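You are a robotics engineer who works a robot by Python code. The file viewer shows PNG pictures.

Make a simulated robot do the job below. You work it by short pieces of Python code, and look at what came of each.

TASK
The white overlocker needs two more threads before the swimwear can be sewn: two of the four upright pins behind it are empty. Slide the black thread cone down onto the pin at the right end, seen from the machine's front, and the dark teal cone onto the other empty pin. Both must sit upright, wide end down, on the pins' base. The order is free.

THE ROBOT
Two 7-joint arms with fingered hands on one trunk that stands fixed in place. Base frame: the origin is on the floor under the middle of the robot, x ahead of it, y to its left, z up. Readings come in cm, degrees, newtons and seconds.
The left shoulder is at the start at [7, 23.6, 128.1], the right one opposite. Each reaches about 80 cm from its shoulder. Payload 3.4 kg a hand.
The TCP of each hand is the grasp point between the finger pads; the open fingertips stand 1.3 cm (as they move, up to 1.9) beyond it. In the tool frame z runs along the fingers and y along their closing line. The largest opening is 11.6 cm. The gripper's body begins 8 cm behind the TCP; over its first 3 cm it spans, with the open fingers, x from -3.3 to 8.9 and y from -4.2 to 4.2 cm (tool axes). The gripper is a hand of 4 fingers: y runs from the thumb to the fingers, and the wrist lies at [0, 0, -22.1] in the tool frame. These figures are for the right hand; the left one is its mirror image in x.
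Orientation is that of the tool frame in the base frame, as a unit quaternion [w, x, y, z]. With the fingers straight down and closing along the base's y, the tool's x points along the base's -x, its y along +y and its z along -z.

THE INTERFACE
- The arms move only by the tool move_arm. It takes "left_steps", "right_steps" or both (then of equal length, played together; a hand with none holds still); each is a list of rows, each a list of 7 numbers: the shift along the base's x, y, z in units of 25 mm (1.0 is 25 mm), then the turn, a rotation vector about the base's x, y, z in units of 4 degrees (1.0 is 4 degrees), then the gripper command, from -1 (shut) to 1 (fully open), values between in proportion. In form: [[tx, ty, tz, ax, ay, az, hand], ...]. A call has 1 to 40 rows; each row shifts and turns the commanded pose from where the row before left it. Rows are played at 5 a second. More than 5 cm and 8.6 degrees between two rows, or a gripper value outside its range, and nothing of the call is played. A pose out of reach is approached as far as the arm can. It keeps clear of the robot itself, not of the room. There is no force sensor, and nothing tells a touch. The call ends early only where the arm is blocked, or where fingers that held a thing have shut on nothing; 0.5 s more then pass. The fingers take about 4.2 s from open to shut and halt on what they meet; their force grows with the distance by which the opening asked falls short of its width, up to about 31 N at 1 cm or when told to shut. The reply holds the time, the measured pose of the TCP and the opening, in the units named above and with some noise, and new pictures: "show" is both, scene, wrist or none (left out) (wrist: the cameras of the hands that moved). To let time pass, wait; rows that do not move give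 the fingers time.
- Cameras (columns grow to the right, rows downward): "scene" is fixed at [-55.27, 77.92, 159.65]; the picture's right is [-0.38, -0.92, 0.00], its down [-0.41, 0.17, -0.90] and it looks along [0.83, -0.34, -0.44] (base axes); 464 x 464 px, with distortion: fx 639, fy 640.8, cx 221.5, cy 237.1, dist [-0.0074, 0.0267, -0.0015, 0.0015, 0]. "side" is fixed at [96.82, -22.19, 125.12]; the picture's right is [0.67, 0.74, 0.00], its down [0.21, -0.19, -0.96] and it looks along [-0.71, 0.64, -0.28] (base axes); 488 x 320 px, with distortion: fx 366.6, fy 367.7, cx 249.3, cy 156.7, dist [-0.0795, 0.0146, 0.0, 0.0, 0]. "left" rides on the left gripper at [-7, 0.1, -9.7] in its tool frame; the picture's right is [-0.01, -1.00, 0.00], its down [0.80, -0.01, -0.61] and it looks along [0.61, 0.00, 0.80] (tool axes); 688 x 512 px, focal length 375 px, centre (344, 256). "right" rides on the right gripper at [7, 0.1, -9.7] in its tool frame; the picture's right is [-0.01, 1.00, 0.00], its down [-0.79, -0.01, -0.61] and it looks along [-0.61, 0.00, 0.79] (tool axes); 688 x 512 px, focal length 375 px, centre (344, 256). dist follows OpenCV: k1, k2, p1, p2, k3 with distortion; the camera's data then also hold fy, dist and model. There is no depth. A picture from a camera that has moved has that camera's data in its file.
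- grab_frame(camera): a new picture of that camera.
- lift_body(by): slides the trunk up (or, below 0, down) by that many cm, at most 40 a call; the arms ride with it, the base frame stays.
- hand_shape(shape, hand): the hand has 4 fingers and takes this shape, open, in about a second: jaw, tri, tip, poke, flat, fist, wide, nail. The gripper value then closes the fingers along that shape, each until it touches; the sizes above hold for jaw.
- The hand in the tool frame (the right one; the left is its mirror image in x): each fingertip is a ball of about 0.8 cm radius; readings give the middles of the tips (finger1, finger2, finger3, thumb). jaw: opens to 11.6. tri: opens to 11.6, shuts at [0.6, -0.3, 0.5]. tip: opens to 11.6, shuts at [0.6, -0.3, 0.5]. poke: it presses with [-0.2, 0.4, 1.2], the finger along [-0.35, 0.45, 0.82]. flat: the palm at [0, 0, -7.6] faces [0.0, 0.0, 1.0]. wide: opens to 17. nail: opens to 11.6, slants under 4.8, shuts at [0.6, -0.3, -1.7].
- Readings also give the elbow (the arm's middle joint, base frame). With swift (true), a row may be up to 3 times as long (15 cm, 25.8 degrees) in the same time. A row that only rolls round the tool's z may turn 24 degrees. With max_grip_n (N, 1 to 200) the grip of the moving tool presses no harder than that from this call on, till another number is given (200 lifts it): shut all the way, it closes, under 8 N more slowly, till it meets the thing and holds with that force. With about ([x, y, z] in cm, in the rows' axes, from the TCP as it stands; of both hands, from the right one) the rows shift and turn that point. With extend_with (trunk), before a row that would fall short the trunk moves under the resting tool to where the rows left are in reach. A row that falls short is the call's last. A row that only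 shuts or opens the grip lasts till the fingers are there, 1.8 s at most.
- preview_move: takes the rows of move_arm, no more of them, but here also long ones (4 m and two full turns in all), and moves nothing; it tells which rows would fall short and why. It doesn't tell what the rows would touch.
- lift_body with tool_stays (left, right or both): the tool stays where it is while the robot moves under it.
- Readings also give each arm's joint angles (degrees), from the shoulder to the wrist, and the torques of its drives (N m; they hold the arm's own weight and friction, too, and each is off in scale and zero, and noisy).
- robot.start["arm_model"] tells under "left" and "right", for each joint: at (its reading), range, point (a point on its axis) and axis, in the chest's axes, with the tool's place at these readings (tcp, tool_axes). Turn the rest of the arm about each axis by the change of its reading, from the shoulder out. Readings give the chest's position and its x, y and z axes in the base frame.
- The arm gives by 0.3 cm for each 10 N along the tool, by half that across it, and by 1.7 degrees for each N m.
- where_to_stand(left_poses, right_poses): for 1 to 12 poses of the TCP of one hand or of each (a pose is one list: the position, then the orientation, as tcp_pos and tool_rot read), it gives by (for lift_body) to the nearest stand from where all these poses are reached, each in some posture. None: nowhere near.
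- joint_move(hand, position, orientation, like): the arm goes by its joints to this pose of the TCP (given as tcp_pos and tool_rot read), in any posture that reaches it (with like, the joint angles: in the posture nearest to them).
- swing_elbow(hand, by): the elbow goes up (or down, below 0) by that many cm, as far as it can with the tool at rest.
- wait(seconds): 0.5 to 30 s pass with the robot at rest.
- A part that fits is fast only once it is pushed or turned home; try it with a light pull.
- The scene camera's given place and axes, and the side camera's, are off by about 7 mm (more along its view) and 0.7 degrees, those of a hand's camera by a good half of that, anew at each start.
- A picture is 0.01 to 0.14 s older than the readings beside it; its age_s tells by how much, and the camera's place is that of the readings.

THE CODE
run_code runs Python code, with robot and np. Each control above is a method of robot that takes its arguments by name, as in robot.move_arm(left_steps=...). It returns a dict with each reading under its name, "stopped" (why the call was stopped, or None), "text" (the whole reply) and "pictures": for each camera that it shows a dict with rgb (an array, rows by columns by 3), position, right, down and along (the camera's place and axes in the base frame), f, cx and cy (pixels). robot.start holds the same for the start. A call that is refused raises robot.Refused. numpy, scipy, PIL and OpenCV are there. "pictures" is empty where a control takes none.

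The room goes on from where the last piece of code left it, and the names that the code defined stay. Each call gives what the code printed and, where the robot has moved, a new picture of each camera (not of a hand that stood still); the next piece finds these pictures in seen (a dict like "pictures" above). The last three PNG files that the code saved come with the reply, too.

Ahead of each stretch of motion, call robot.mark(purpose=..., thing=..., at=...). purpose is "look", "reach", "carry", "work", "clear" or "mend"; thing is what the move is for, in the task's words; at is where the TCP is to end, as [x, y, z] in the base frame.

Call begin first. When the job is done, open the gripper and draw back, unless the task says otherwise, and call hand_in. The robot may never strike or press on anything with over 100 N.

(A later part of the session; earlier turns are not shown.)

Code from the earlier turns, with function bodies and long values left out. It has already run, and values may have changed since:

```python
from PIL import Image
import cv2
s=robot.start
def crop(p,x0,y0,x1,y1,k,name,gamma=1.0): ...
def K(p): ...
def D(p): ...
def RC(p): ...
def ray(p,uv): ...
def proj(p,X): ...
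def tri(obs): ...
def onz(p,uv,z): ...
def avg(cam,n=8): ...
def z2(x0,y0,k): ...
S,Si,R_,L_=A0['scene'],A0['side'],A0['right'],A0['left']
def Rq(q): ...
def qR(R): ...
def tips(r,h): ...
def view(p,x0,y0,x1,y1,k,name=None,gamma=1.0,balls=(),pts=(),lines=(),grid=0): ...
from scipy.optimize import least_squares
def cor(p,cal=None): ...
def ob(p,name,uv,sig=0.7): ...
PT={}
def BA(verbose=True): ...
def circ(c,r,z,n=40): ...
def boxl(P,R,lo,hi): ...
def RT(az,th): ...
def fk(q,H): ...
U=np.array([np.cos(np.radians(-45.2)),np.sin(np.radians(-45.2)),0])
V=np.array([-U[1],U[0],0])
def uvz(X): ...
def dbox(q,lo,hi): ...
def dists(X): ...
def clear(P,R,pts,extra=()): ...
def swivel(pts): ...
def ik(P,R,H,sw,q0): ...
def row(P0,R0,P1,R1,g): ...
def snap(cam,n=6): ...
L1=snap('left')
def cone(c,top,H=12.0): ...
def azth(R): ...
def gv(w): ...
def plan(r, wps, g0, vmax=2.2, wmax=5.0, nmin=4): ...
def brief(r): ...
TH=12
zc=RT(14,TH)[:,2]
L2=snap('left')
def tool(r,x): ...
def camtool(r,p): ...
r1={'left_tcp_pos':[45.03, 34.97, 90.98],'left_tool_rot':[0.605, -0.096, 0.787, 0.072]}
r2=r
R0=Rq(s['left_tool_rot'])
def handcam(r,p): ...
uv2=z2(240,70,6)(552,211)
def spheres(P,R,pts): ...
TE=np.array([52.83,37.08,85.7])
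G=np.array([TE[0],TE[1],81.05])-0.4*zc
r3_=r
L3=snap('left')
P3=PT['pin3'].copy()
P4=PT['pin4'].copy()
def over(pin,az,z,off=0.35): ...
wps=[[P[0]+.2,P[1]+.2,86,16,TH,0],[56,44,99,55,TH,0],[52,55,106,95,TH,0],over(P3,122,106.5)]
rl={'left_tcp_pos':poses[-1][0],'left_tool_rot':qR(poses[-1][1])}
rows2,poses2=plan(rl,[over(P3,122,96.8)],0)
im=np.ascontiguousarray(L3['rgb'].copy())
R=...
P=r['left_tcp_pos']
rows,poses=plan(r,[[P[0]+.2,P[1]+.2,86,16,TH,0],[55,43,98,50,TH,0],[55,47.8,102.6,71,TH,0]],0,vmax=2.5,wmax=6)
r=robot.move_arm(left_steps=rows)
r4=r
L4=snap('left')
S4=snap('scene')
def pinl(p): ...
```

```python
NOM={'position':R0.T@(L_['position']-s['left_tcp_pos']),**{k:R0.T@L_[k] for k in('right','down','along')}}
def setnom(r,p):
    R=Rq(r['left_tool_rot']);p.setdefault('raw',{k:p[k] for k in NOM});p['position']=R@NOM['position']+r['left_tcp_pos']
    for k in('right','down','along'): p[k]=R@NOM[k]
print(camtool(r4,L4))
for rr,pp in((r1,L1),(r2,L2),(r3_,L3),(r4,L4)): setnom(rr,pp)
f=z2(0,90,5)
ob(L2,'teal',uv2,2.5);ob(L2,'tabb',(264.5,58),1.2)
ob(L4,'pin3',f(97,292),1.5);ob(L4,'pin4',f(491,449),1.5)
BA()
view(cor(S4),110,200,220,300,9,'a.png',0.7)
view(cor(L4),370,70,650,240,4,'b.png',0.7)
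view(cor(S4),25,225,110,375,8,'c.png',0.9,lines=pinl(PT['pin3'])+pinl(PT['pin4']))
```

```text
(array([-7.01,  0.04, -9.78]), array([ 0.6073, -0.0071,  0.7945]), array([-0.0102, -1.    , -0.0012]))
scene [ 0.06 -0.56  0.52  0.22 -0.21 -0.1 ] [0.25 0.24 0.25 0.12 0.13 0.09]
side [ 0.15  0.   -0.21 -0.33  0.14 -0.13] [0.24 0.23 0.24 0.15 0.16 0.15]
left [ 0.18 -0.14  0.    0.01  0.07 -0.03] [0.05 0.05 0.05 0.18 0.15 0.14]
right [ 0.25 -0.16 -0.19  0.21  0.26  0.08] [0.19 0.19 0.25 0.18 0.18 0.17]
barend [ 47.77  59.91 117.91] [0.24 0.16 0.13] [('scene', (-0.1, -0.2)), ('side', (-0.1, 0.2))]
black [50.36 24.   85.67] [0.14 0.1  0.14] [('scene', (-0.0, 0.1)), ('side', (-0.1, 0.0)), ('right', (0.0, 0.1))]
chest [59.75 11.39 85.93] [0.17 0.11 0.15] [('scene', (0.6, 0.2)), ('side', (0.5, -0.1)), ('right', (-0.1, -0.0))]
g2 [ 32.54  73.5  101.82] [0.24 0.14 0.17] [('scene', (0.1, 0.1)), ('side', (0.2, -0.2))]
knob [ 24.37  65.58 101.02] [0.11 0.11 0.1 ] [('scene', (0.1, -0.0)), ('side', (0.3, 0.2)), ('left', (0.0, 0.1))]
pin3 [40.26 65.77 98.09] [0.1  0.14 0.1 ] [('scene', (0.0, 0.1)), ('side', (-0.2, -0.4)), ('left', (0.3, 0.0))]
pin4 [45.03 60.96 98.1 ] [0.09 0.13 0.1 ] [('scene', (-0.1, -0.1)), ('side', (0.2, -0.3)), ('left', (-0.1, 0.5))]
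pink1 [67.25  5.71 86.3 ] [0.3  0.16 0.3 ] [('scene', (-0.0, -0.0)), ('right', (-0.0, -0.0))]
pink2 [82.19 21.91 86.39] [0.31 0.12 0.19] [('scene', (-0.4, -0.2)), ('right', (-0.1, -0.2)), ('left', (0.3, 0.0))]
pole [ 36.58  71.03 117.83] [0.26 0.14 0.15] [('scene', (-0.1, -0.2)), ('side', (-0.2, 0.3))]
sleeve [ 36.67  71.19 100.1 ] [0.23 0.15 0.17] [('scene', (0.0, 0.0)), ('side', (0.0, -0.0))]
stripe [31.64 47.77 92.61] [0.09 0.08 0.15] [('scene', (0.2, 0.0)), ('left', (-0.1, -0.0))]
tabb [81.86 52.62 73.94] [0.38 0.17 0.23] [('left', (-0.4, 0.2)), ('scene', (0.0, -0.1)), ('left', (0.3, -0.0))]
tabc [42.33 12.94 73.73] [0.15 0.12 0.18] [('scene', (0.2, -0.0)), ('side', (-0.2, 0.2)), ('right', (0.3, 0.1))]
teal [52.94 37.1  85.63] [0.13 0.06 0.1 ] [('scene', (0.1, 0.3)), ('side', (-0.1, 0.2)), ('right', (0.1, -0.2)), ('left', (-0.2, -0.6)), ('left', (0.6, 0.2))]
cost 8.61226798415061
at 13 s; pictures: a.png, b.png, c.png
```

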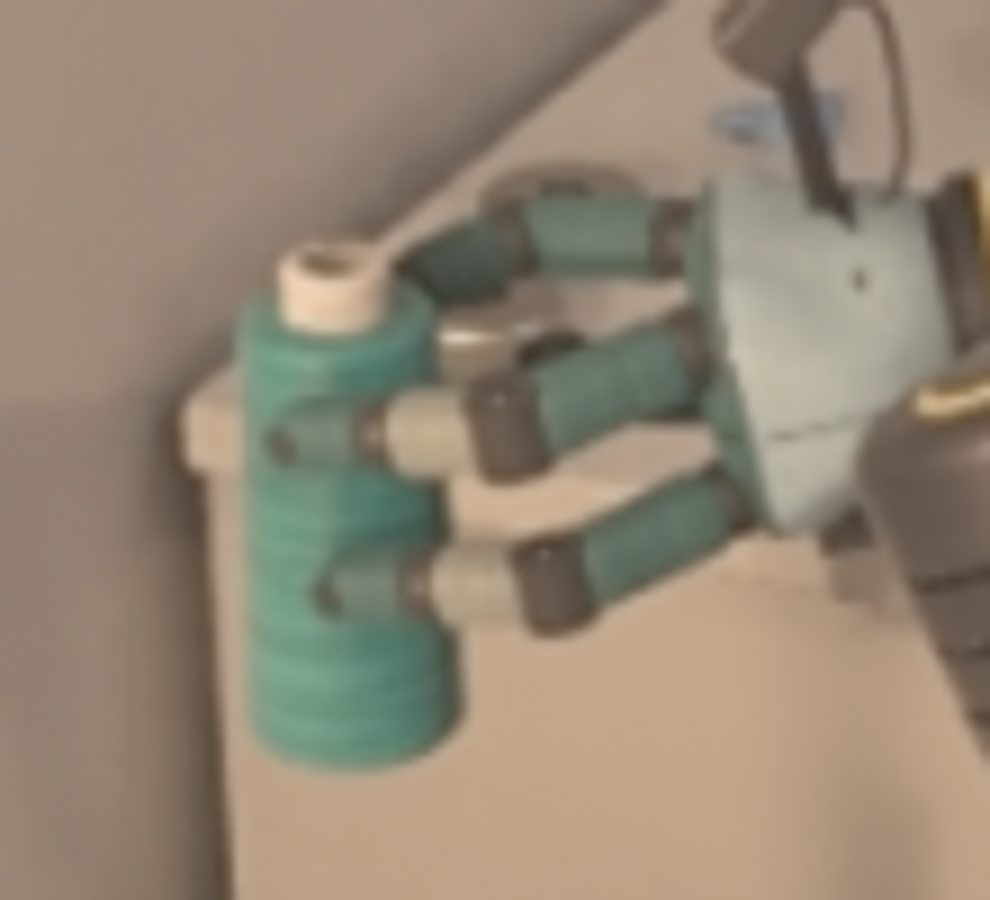

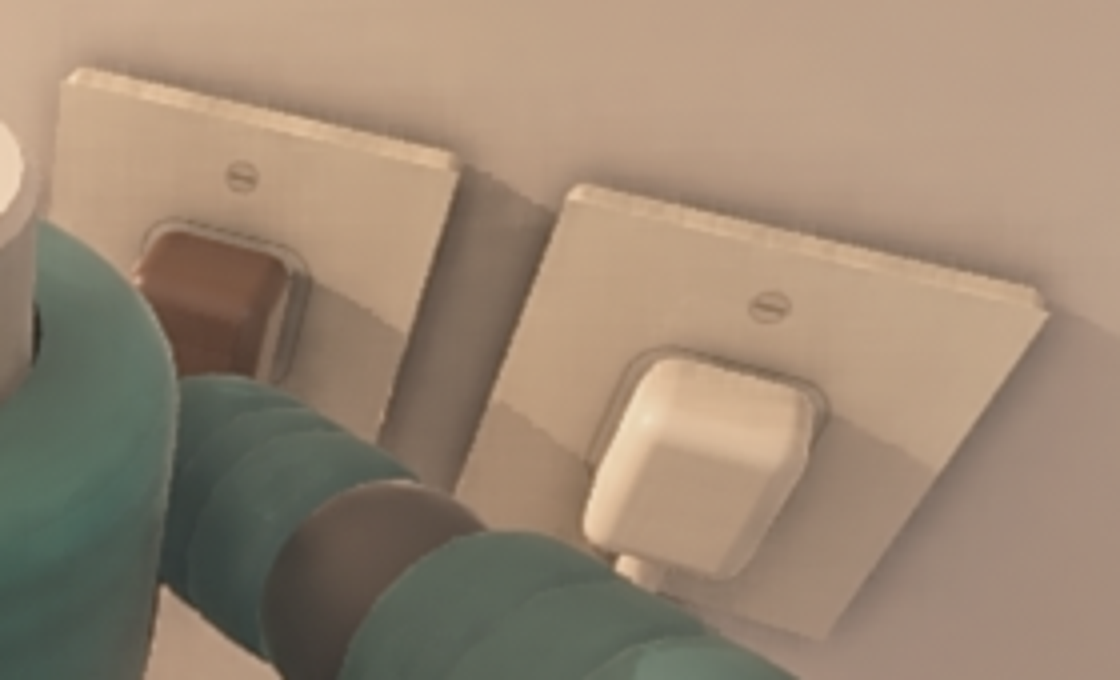

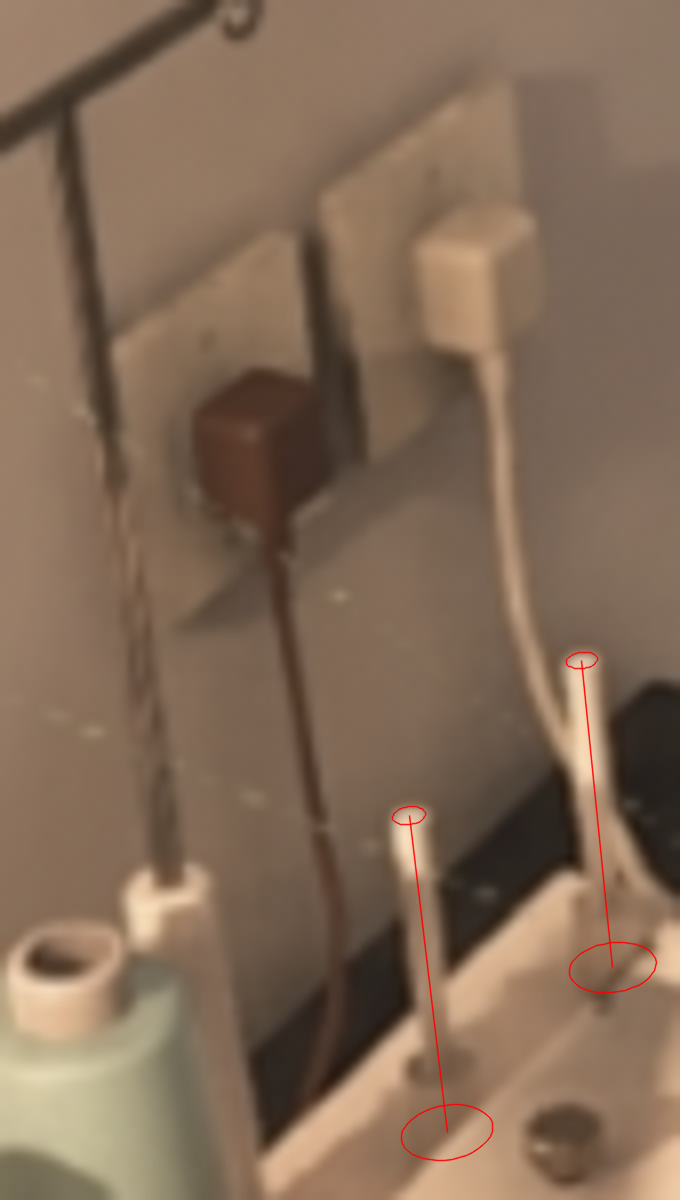

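```python
from scipy.ndimage import map_coordinates, gaussian_filter
# profile: (depth below the top, radius)
PROF=np.array([[1.75,2.17],[11.3,2.55]])
def conelines(top,ax,prof=None):
    prof=PROF if prof is None else prof
    ax=ax/np.linalg.norm(ax);e1=np.cross(ax,[0,1,0.01]);e1/=np.linalg.norm(e1);e2=np.cross(ax,e1);t=np.linspace(0,2*np.pi,73)[:,None]
    return [top-ax*d+rr*(np.cos(t)*e1+np.sin(t)*e2) for d,rr in [(0,.85)]+list(prof)]
def hull(cam,top,ax,prof=None):
    Ls=conelines(top,ax,prof);return cv2.convexHull(proj(cam,np.vstack(Ls[1:])).astype(np.float32)),cv2.convexHull(proj(cam,Ls[0]).astype(np.float32))
def sd(h,pts):
    h=h[:,0].astype(float);e=np.roll(h,-1,0)-h;n=np.c_[e[:,1],-e[:,0]];n/=np.linalg.norm(n,axis=1)[:,None]+1e-12
    if ((h-h.mean(0))*n).sum()<0:n=-n
    return ((pts[:,None]-h[None])*n[None]).sum(-1).max(1)
def edges(cam,h,n,w,keep=lambda q:True):
    im=gaussian_filter(np.sqrt(cam['rgb'].astype(float)),(.7,.7,0));h=h[:,0].astype(float);h=np.vstack([h,h[:1]]);c=h.mean(0)
    s_=np.r_[0,np.cumsum(np.linalg.norm(np.diff(h,axis=0),axis=1))];out=[]
    F=lambda x:np.array([np.interp(x%s_[-1],s_,h[:,i]) for i in(0,1)])
    for x in np.linspace(0,s_[-1],n,endpoint=False):
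        q=F(x);t=F(x+1)-F(x-1);nn=np.array([t[1],-t[0]])/np.linalg.norm(t)
        if not keep(q):continue
        d=np.arange(-w,w+.01,.1);pp=q+d[:,None]*nn
        v=np.stack([map_coordinates(im[...,k],[pp[:,1],pp[:,0]],order=3) for k in range(3)],1)
        g=np.linalg.norm(np.gradient(v,axis=0),axis=1);i=g.argmax()
        if 0<i<len(d)-1:out.append(pp[i])
    return np.array(out)
def show(cam,box,k,name,hs,es=(),gamma=.65,lines=()):
    im=view(cam,*box,k,None,gamma,lines=lines);f=lambda uv:(int(round((uv[0]-box[0]+.5)*k-.5)),int(round((uv[1]-box[1]+.5)*k-.5)))
    for h in hs:cv2.polylines(im,[np.array([f(q) for q in h[:,0]])],True,(255,0,0),1,cv2.LINE_AA)
    for e in es:
        for q in e:cv2.circle(im,f(q),2,(255,255,0),-1)
    Image.fromarray(im).save(name)
Z=np.array([0,0,1.])
# profile from the standing cone
dat=[]
for cam,w,v0 in((cor(L1),4,215),(cor(L2),6,170),(cor(S),2,323),(cor(Si),2,243)):
    h,_=hull(cam,PT['teal'],Z);dat.append((cam,edges(cam,h,50,w,lambda q:q[1]>v0)))
def rs(x): return np.concatenate([sd(hull(cam,PT['teal'],Z,np.array([[1.75,x[0]],[x[1]-.4,x[2]],[x[1],x[2]-x[3]]]))[0],e) for cam,e in dat])
o=least_squares(rs,[2.17,11.5,2.55,.2],loss='soft_l1',f_scale=.5,diff_step=1e-2);x=o.x;print(x,np.median(abs(o.fun)))
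PROF=np.array([[1.75,x[0]],[x[1]-.4,x[2]],[x[1],x[2]-x[3]]])
def fitcone(top,ax,specs,it=2):
    for _ in range(it):
        dat=[]
        for cam,which,w,keep,sg in specs: dat.append((cam,which,edges(cam,hull(cam,top,ax)[which],60 if which==0 else 24,w,keep),sg))
        rs=lambda x:np.concatenate([sd(hull(cam,top+x[:3]-1,ax+[(x[3]-1)/10,(x[4]-1)/10,0])[wh],e)/sg for cam,wh,e,sg in dat])
        o=least_squares(rs,np.ones(5),loss='soft_l1',f_scale=.7,diff_step=1e-2);x=o.x;top=top+x[:3]-1;ax=ax+[(x[3]-1)/10,(x[4]-1)/10,0];ax=ax/np.linalg.norm(ax)
    print('fit',top.round(2),ax.round(3),np.median(abs(o.fun)).round(2));return top,ax,dat
def totool(r,X): return Rq(r['left_tool_rot']).T@(X-r['left_tcp_pos'])
top=tool(r4,totool(r3_,PT['teal']));ax=Rq(r4['left_tool_rot'])@Rq(r3_['left_tool_rot']).T@Z;print(top,ax)
top,ax,dat=fitcone(top,ax,[(cor(L4),0,7,lambda q:q[1]>175,1),(cor(L4),1,7,lambda q:True,1),(cor(S4),0,2.5,lambda q:q[1]>238 and(q[0]<150 or q[1]>271),.5)])
show(cor(L4),(220,70,450,410),3,'a.png',hull(cor(L4),top,ax),[dat[0][2],dat[1][2]])
show(cor(S4),(120,215,190,295),10,'b.png',hull(cor(S4),top,ax),[dat[2][2]])
print(totool(r4,top),totool(r4,top-11.9*ax))
```

```text
[ 2.19702003 11.52585889  2.55172715  0.3362522 ] 0.2768072815079776
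[ 55.18083478  48.61100618 107.21634316] [0.00435456 0.01087627 0.99993137]
fit [ 54.98  48.4  107.16] [-0.007 -0.008  1.   ] 0.24
[-4.49853619  0.13325047 -0.61030977] [7.09580928 0.08530603 2.06902866]
at 13 s; pictures: a.png, b.png
```

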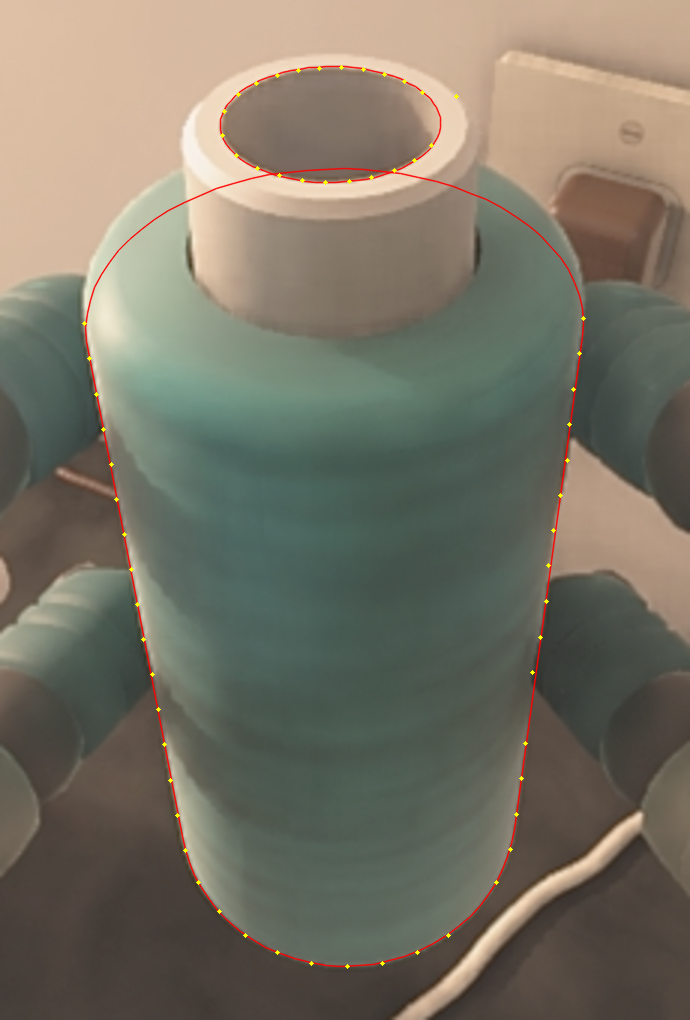

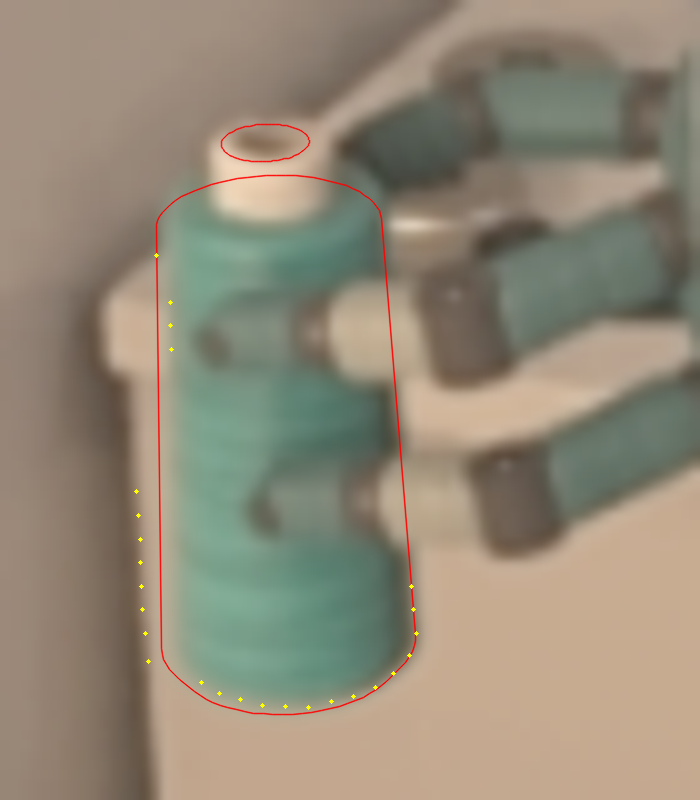

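```python
TOPt=totool(r4,top);BOTt=np.array([7.1,0.08,1.95])
def at_(pin,az,zb,th=TH,w=0): return list(np.array([pin[0],pin[1],zb])-RT(az,th)@BOTt)+[az,th,w]
P3=PT['pin3'].copy();P4=PT['pin4'].copy()
rows,poses=plan(r,[[51.5,55.5,106.2,96,TH,0],at_(P3,121,99.1)],0,vmax=2.2,wmax=5)
rl={'left_tcp_pos':poses[-1][0],'left_tool_rot':qR(poses[-1][1])}
rows2,poses2=plan(rl,[at_(P3,121,89.6)],0)
for P,R in poses+poses2[-1:]: B=P+R@BOTt;print(B.round(1),round(np.linalg.norm((B-P4)[:2]),1),clear(P,R,None)[0])
pv=robot.preview_move(left_steps=rows+rows2);print(pv['text'])
if 'every row' in pv['text']:
    robot.mark(purpose='carry',thing='dark teal cone',at=[float(x) for x in poses2[-1][0]])
    r=robot.move_arm(left_steps=rows);brief(r)
    r5=r;L5=snap('left');setnom(r,L5);S5=snap('scene');Si5=snap('side')
    top=tool(r,TOPt);bot=tool(r,BOTt);ax=(top-bot)/np.linalg.norm(top-bot);print(top,bot)
    show(cor(L5),(200,260,480,512),4,'a.png',hull(cor(L5),top,ax),lines=pinl(P3)+pinl(P4),gamma=.8)
    show(cor(S5),(20,190,140,380),6,'b.png',hull(cor(S5),top,ax),lines=pinl(P3)+pinl(P4)+[np.array([top,bot])],gamma=.8)
```

```text
[54.9 48.8 95.6] 15.7 (11.2, 'tip', 'mach')
[54.7 49.6 96.1] 14.9 (10.8, 'tip', 'mach')
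[54.2 50.8 96.9] 13.7 (10.1, 'tip', 'mach')
[53.6 52.3 97.7] 12.2 (9.4, 'tip', 'mach')
[52.8 53.7 98.3] 10.6 (8.8, 'tip', 'mach')
[51.9 55.1 98.8] 9.0 (8.1, 'tip', 'mach')
[51.  56.5 98.9] 7.4 (7.5, 'tip', 'mach')
[49.9 57.9 98.9] 5.7 (6.9, 'tip', 'mach')
[48.5 59.3 99. ] 3.9 (6.3, 'knuckle', 'mach')
[47.1 60.7 99. ] 2.0 (5.5, 'knuckle', 'mach')
[45.4 62.  99.1] 1.2 (4.6, 'cam', 'bar')
[43.6 63.4 99.1] 2.8 (2.8, 'cam', 'bar')
[42.  64.6 99.1] 4.7 (1.5, 'cam', 'bar')
[40.8 65.4 99.1] 6.1 (1.1, 'cam', 'bar')
[40.3 65.8 99.1] 6.8 (1.1, 'cam', 'bar')
[40.3 65.8 89.6] 6.8 (0.8, 'knuckle', 'mach')
every row is in reach
left fingertips at the last pose, as now bent (base frame): [[37.9, 64.7, 98.7], [38.1, 64.0, 95.0], [43.0, 66.9, 95.0], [42.5, 67.4, 98.7]]
{'stopped': None, 'clock': 16.3, 'left_tcp_pos': [40.77, 65.38, 106.5], 'left_tool_rot': [-0.314, 0.673, -0.381, -0.551], 'left_width': 3.84, 'left_shape': 'jaw', 'left_fingertips': [[-1.89, 2.75, 0.52], [1.93, 2.89, 0.45], [1.93, -2.83, 0.51], [-1.87, -2.63, 0.36]], 'left_joint angles': [38.1, 45.1, -27.5, 59.8, -25.4, -115.5, -172.3], 'left_joint torques': [14.24, 8.17, 3.47, 4.54, -1.16, -0.14, 0.03], 'left_elbow': [21.39, 41.72, 113.77], "left joints allow a turn about the tool's z of": [0.0, -360.0], 'chest position': [0.42, 0.19, 128.14]}
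[ 40.49995792  65.5477818  111.03056157] [40.45136333 65.79747924 99.15540459]
at 16 s; pictures: scene, left, side, a.png, b.png
```

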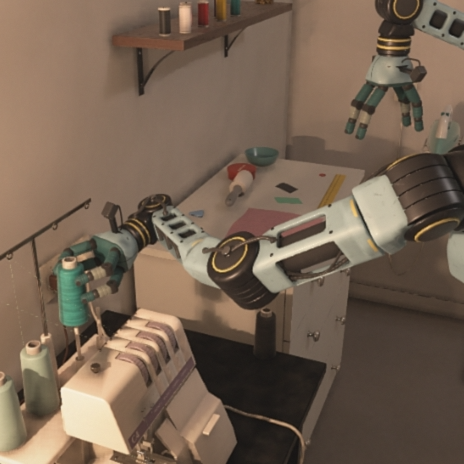

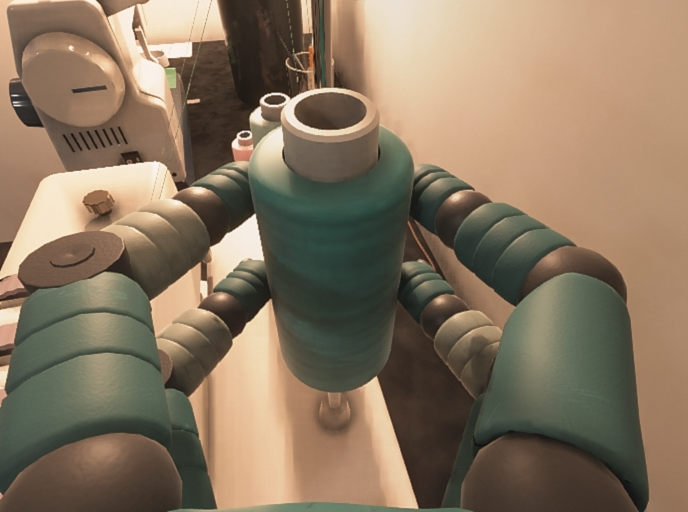

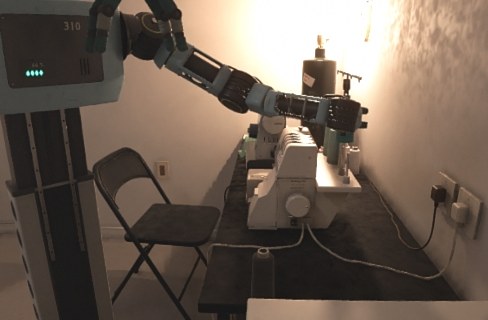

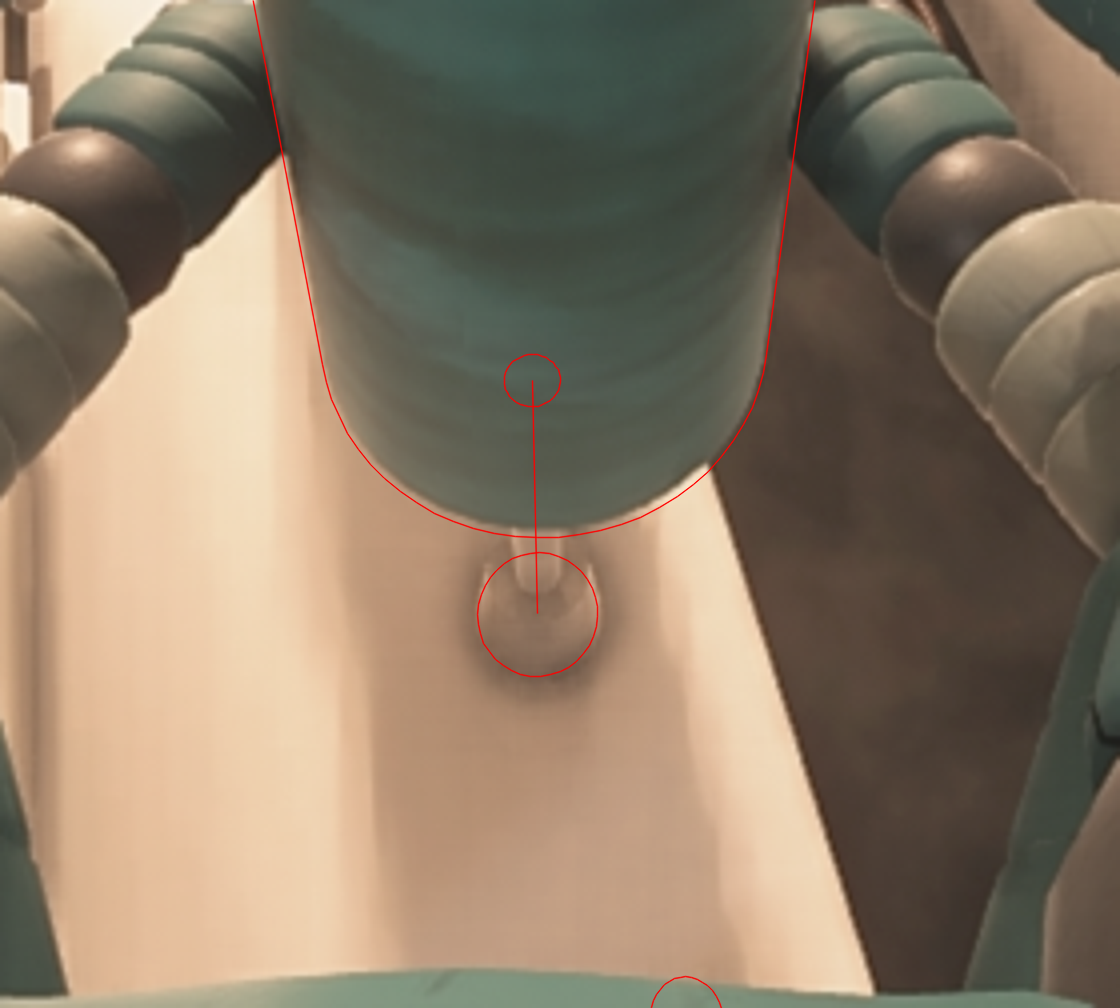

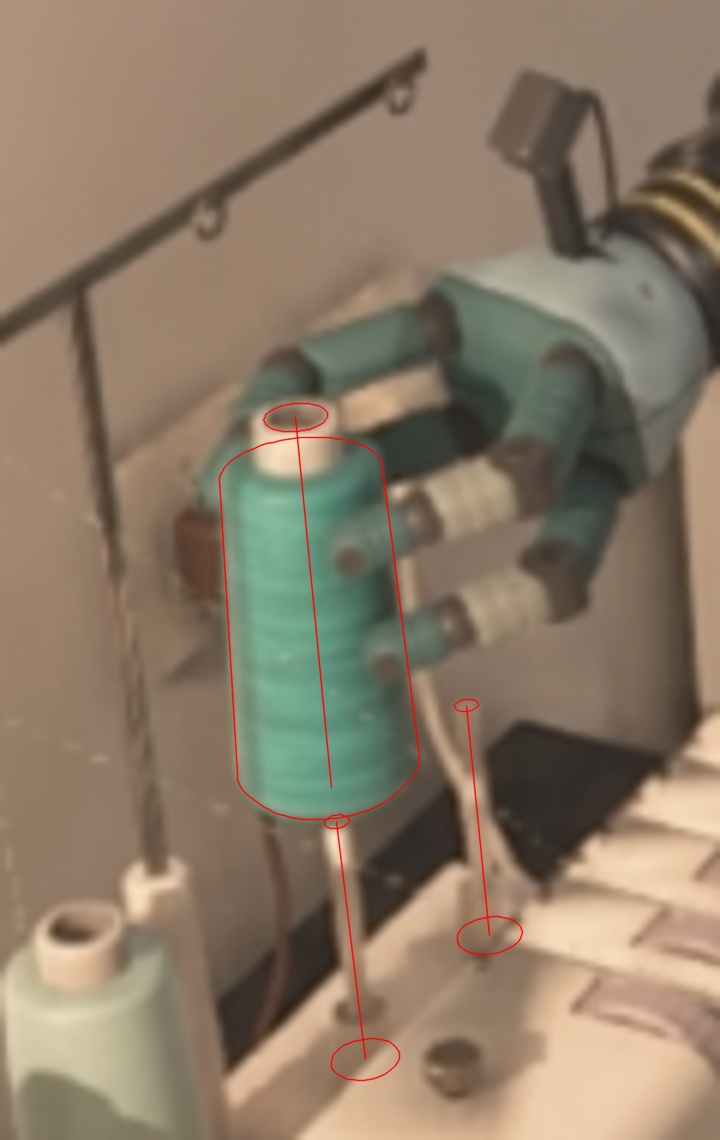

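```python
q=np.array(r['left_joint angles']);print(swivel(fk(q,128.1)[2]),azth(Rq(r['left_tool_rot'])),Rq(r['left_tool_rot'])[2,1])
for az in (121,123):
  for sw in (-20,-35,-50):
    w=at_(P3,az,89.5);qq,cst=ik(np.array(w[:3]),RT(az,TH),128.1,sw,q);cl_=clear(w[:3],RT(az,TH),fk(qq,128.1)[2])
    print(az,sw,qq.round(0),round(cst,3),[next(x for x in cl_ if x[1]==n) for n in('knuckle','palm','neck','fore','elb')])
def W(u,v,z): return U*u+V*v+Z*z
Ls=[np.array([W(-10.6,66.6,100),W(-35,66.6,100),W(-35,58.6,100),W(-10.6,58.6,100),W(-10.6,66.6,100),W(-10.6,66.6,89.7),W(-35,66.6,89.7)])]
view(cor(L5),0,130,344,512,3,'a.png',1.3,lines=Ls,balls=[(tool(r,[x,5.0,-4.2]),1.05) for x in(-1.9,1.9)])
view(cor(Si5),270,110,370,200,10,'b.png',.9,lines=Ls+pinl(P3)+pinl(P4))
```

```text
-34.60273867225178 (np.float64(120.80720603995434), np.float64(11.293610956738528)) -0.0027812017950847867
121 -20 [  47.   38.  -50.   33.   -8. -103. -154.] 0.0 [(0.8, 'knuckle', 'mach'), (2.0, 'palm', 'mach'), (4.6, 'neck', 'mach'), (6.2, 'fore', 'mach'), (12.4, 'elb', 'mach')]
121 -35 [  44.   35.  -34.   33.  -23. -102. -158.] 0.0 [(0.8, 'knuckle', 'mach'), (2.0, 'palm', 'mach'), (4.6, 'neck', 'mach'), (6.0, 'fore', 'mach'), (12.2, 'elb', 'mach')]
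121 -50 [  41.   31.  -18.   33.  -38. -100. -162.] 0.0 [(0.8, 'knuckle', 'mach'), (2.0, 'palm', 'mach'), (4.6, 'neck', 'mach'), (6.1, 'fore', 'mach'), (12.3, 'elb', 'mach')]
123 -20 [  51.   34.  -52.   23.   -7. -100. -153.] 0.0 [(0.9, 'knuckle', 'mach'), (2.4, 'palm', 'mach'), (4.9, 'neck', 'mach'), (7.3, 'fore', 'mach'), (13.1, 'elb', 'mach')]
123 -35 [  49.   32.  -36.   23.  -22.  -99. -156.] 0.0 [(0.9, 'knuckle', 'mach'), (2.4, 'palm', 'mach'), (4.9, 'neck', 'mach'), (7.2, 'fore', 'mach'), (13.0, 'elb', 'mach')]
123 -50 [  47.   29.  -21.   23.  -37.  -98. -159.] 0.0 [(0.9, 'knuckle', 'mach'), (2.4, 'palm', 'mach'), (4.9, 'neck', 'mach'), (7.2, 'fore', 'mach'), (13.0, 'elb', 'mach')]
at 16 s; pictures: a.png, b.png
```

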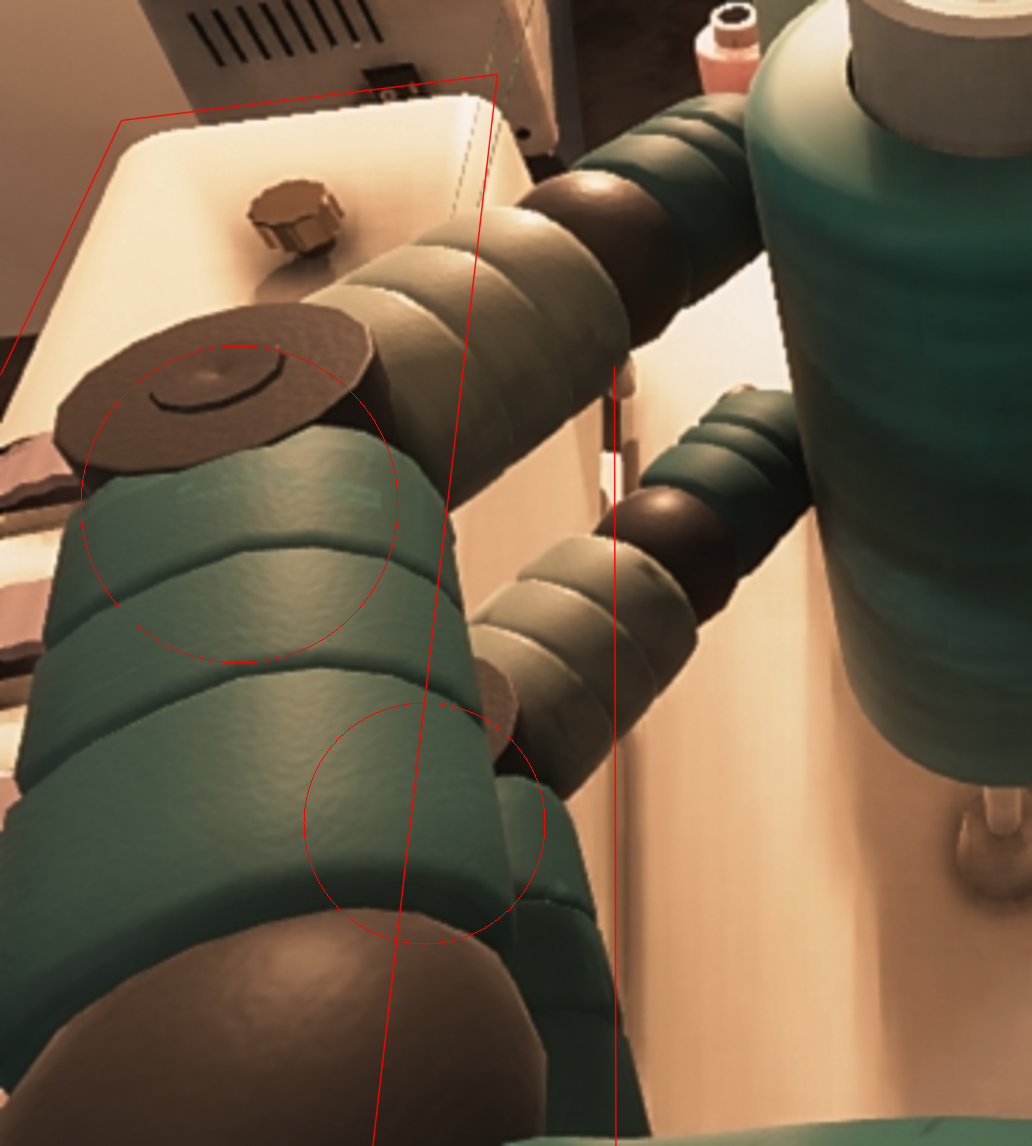

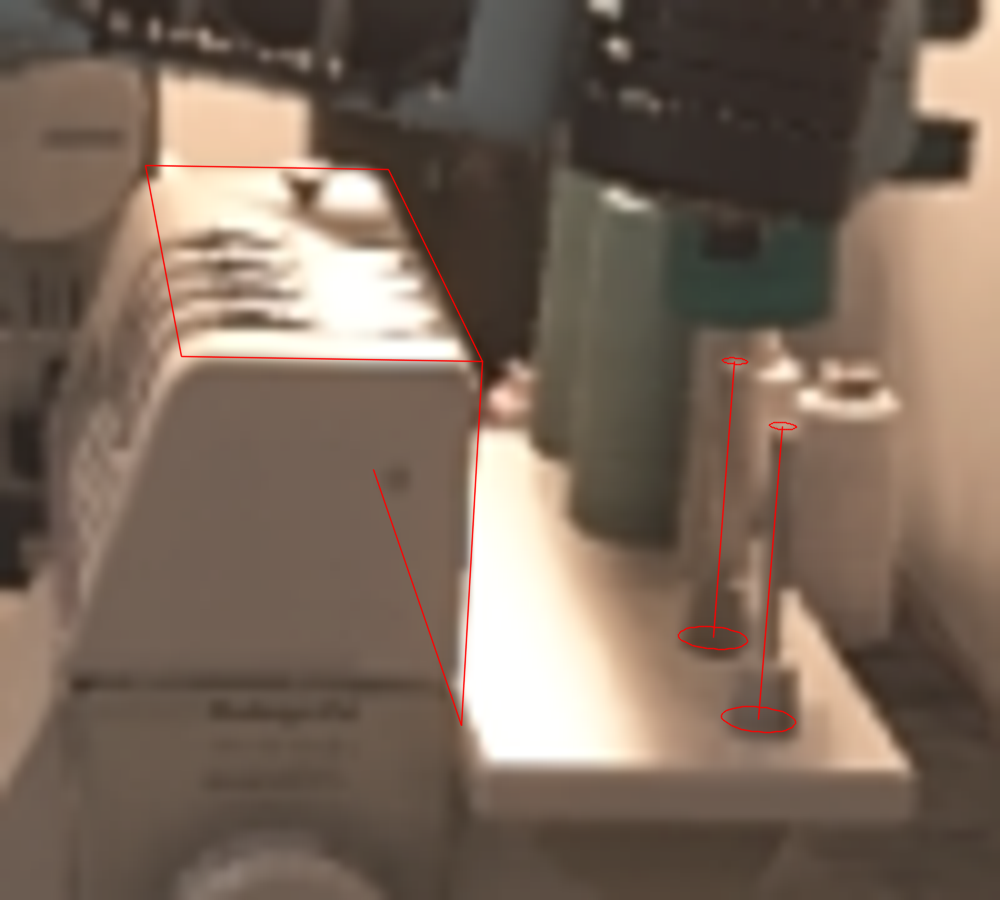

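```python
w=at_(P3+[0.05,0,0],121,89.7,th=12.0)
rows,poses=plan(r,[w],0,vmax=0.9)
print(len(rows),np.sum(rows,0).round(2))
robot.mark(purpose='carry',thing='dark teal cone',at=[float(x) for x in w[:3]])
r=robot.move_arm(left_steps=rows);brief(r)
r6=r;L6=snap('left');setnom(r,L6);S6=snap('scene');Si6=snap('side')
top=tool(r,TOPt);bot=tool(r,BOTt);ax=(top-bot)/np.linalg.norm(top-bot);print(top,bot,azth(Rq(r['left_tool_rot'])))
show(cor(L6),(150,60,530,512),2,'a.png',hull(cor(L6),top,ax),lines=pinl(P3)+pinl(P4),gamma=.8)
show(cor(S6),(20,260,140,420),6,'b.png',hull(cor(S6),top,ax),lines=pinl(P3)+pinl(P4)+[np.array([top,bot])],gamma=.8)
view(cor(Si6),270,110,380,200,9,'c.png',.8)
```

```text
14 [ -0.07   0.03  -3.78  -0.17  -0.06   0.04 -14.  ]
{'stopped': None, 'clock': 19.5, 'left_tcp_pos': [40.65, 65.39, 96.95], 'left_tool_rot': [-0.31, 0.678, -0.384, -0.545], 'left_width': 3.84, 'left_shape': 'jaw', 'left_fingertips': [[-1.89, 2.75, 0.52], [1.93, 2.89, 0.45], [1.93, -2.83, 0.51], [-1.87, -2.63, 0.36]], 'left_joint angles': [40.4, 35.3, -29.2, 37.8, -25.9, -103.3, -159.6], 'left_joint torques': [15.1, 6.44, 1.84, 4.12, -1.21, -0.29, 0.05], 'left_elbow': [23.91, 38.17, 112.34], "left joints allow a turn about the tool's z of": [10.0, -340.0], 'chest position': [0.43, 0.18, 128.14]}
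[ 40.34070057  65.63190736 101.47469626] [40.39479761 65.68685469 89.59706528] (np.float64(120.84247601055439), np.float64(12.354420300785153))
at 20 s; pictures: scene, left, side, a.png, b.png, c.png
```

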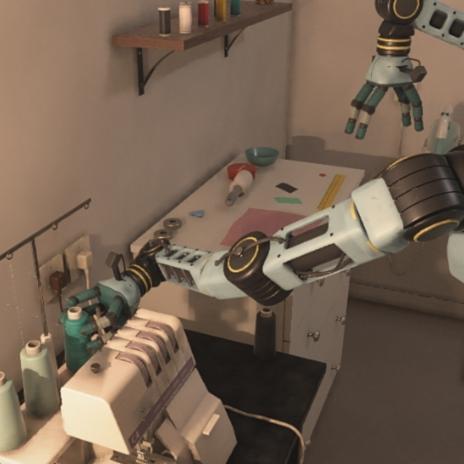

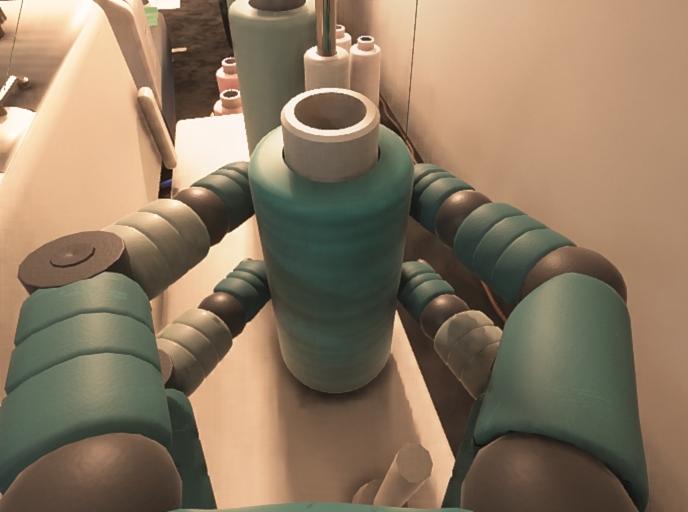

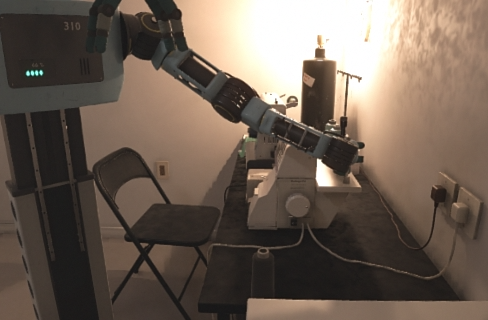

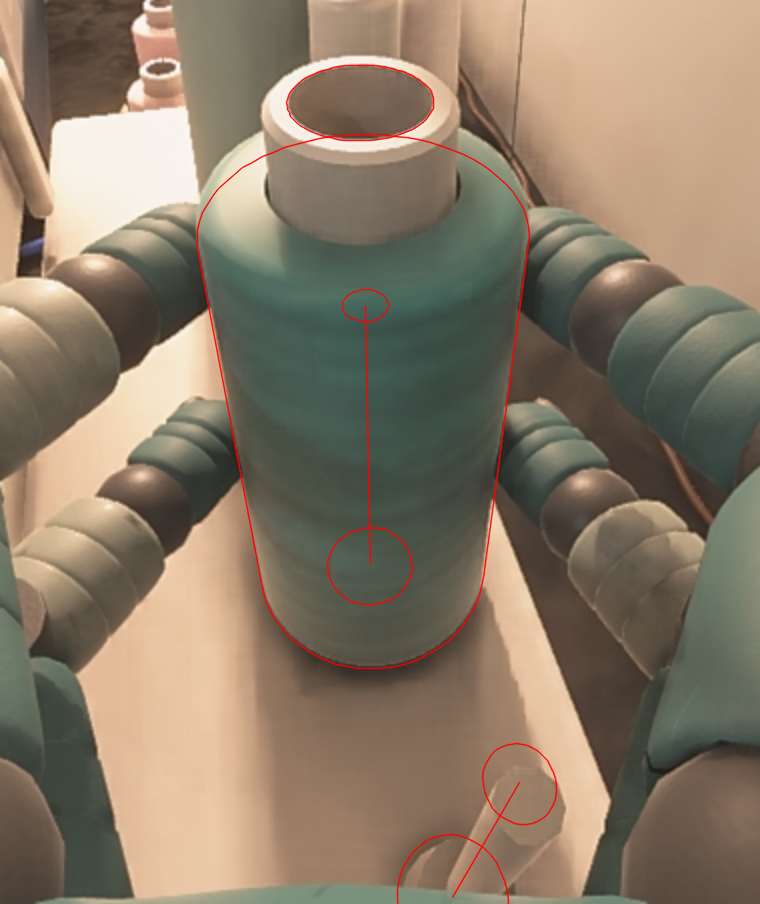

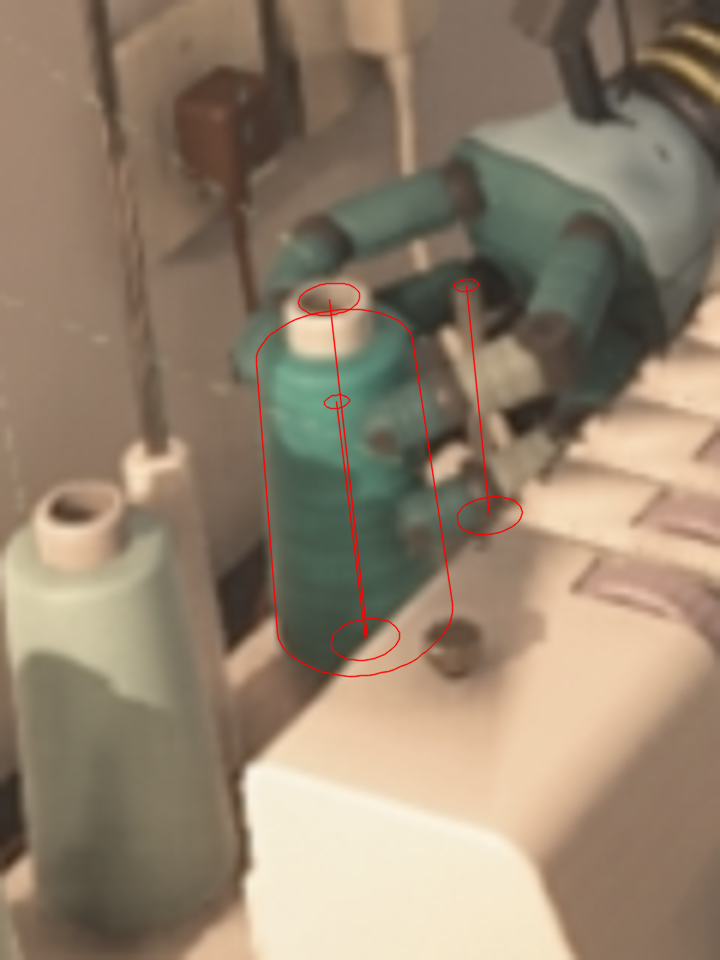

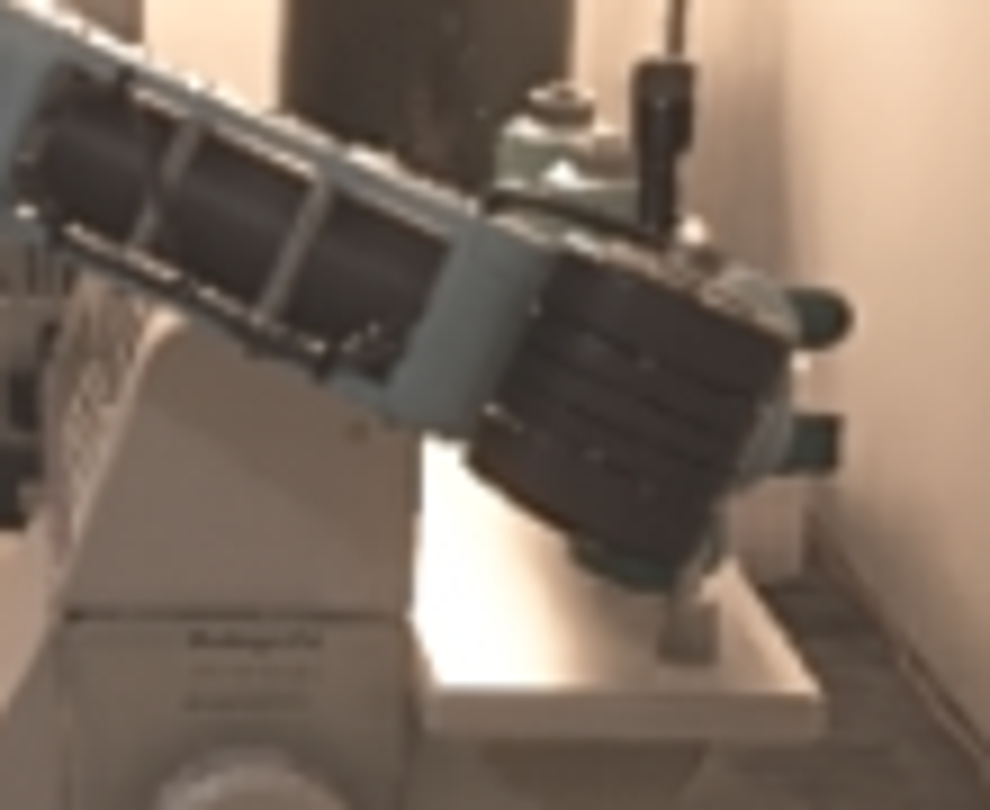

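```python
P=r['left_tcp_pos']
robot.mark(purpose='clear',thing='dark teal cone',at=[P[0],P[1],P[2]-0.15])
r=robot.move_arm(left_steps=[[0,0,-0.06,0,0,0,-1],[0,0,0,0,0,0,gv(6.2)]]);brief(r)
r7=r;L7=snap('left');setnom(r,L7);S7=snap('scene')
t7,a7,dat=fitcone(top,ax,[(cor(L7),0,8,lambda q:q[1]>175,1),(cor(L7),1,7,lambda q:True,1)])
show(cor(L7),(0,60,530,512),2,'a.png',hull(cor(L7),t7,a7),[dat[0][2],dat[1][2]],lines=pinl(P3)+pinl(P4),gamma=.8)
```

```text
{'stopped': None, 'clock': 20.8, 'left_tcp_pos': [40.49, 65.44, 96.75], 'left_tool_rot': [-0.31, 0.678, -0.384, -0.545], 'left_width': 6.24, 'left_shape': 'jaw', 'left_fingertips': [[-1.98, 3.94, 0.47], [1.89, 3.88, 0.47], [1.89, -3.88, 0.52], [-1.93, -3.92, 0.53]], 'left_joint angles': [40.8, 35.0, -29.3, 36.8, -26.0, -102.9, -159.3], 'left_joint torques': [14.24, 6.19, 1.97, 4.36, -0.96, -0.3, 0.03], 'left_elbow': [24.15, 38.05, 112.56], "left joints allow a turn about the tool's z of": [10.0, -340.0], 'chest position': [0.42, 0.17, 128.14]}
fit [ 40.15  65.88 101.02] [-0.003  0.004  1.   ] 0.14
at 21 s; pictures: scene, left, side, a.png
```

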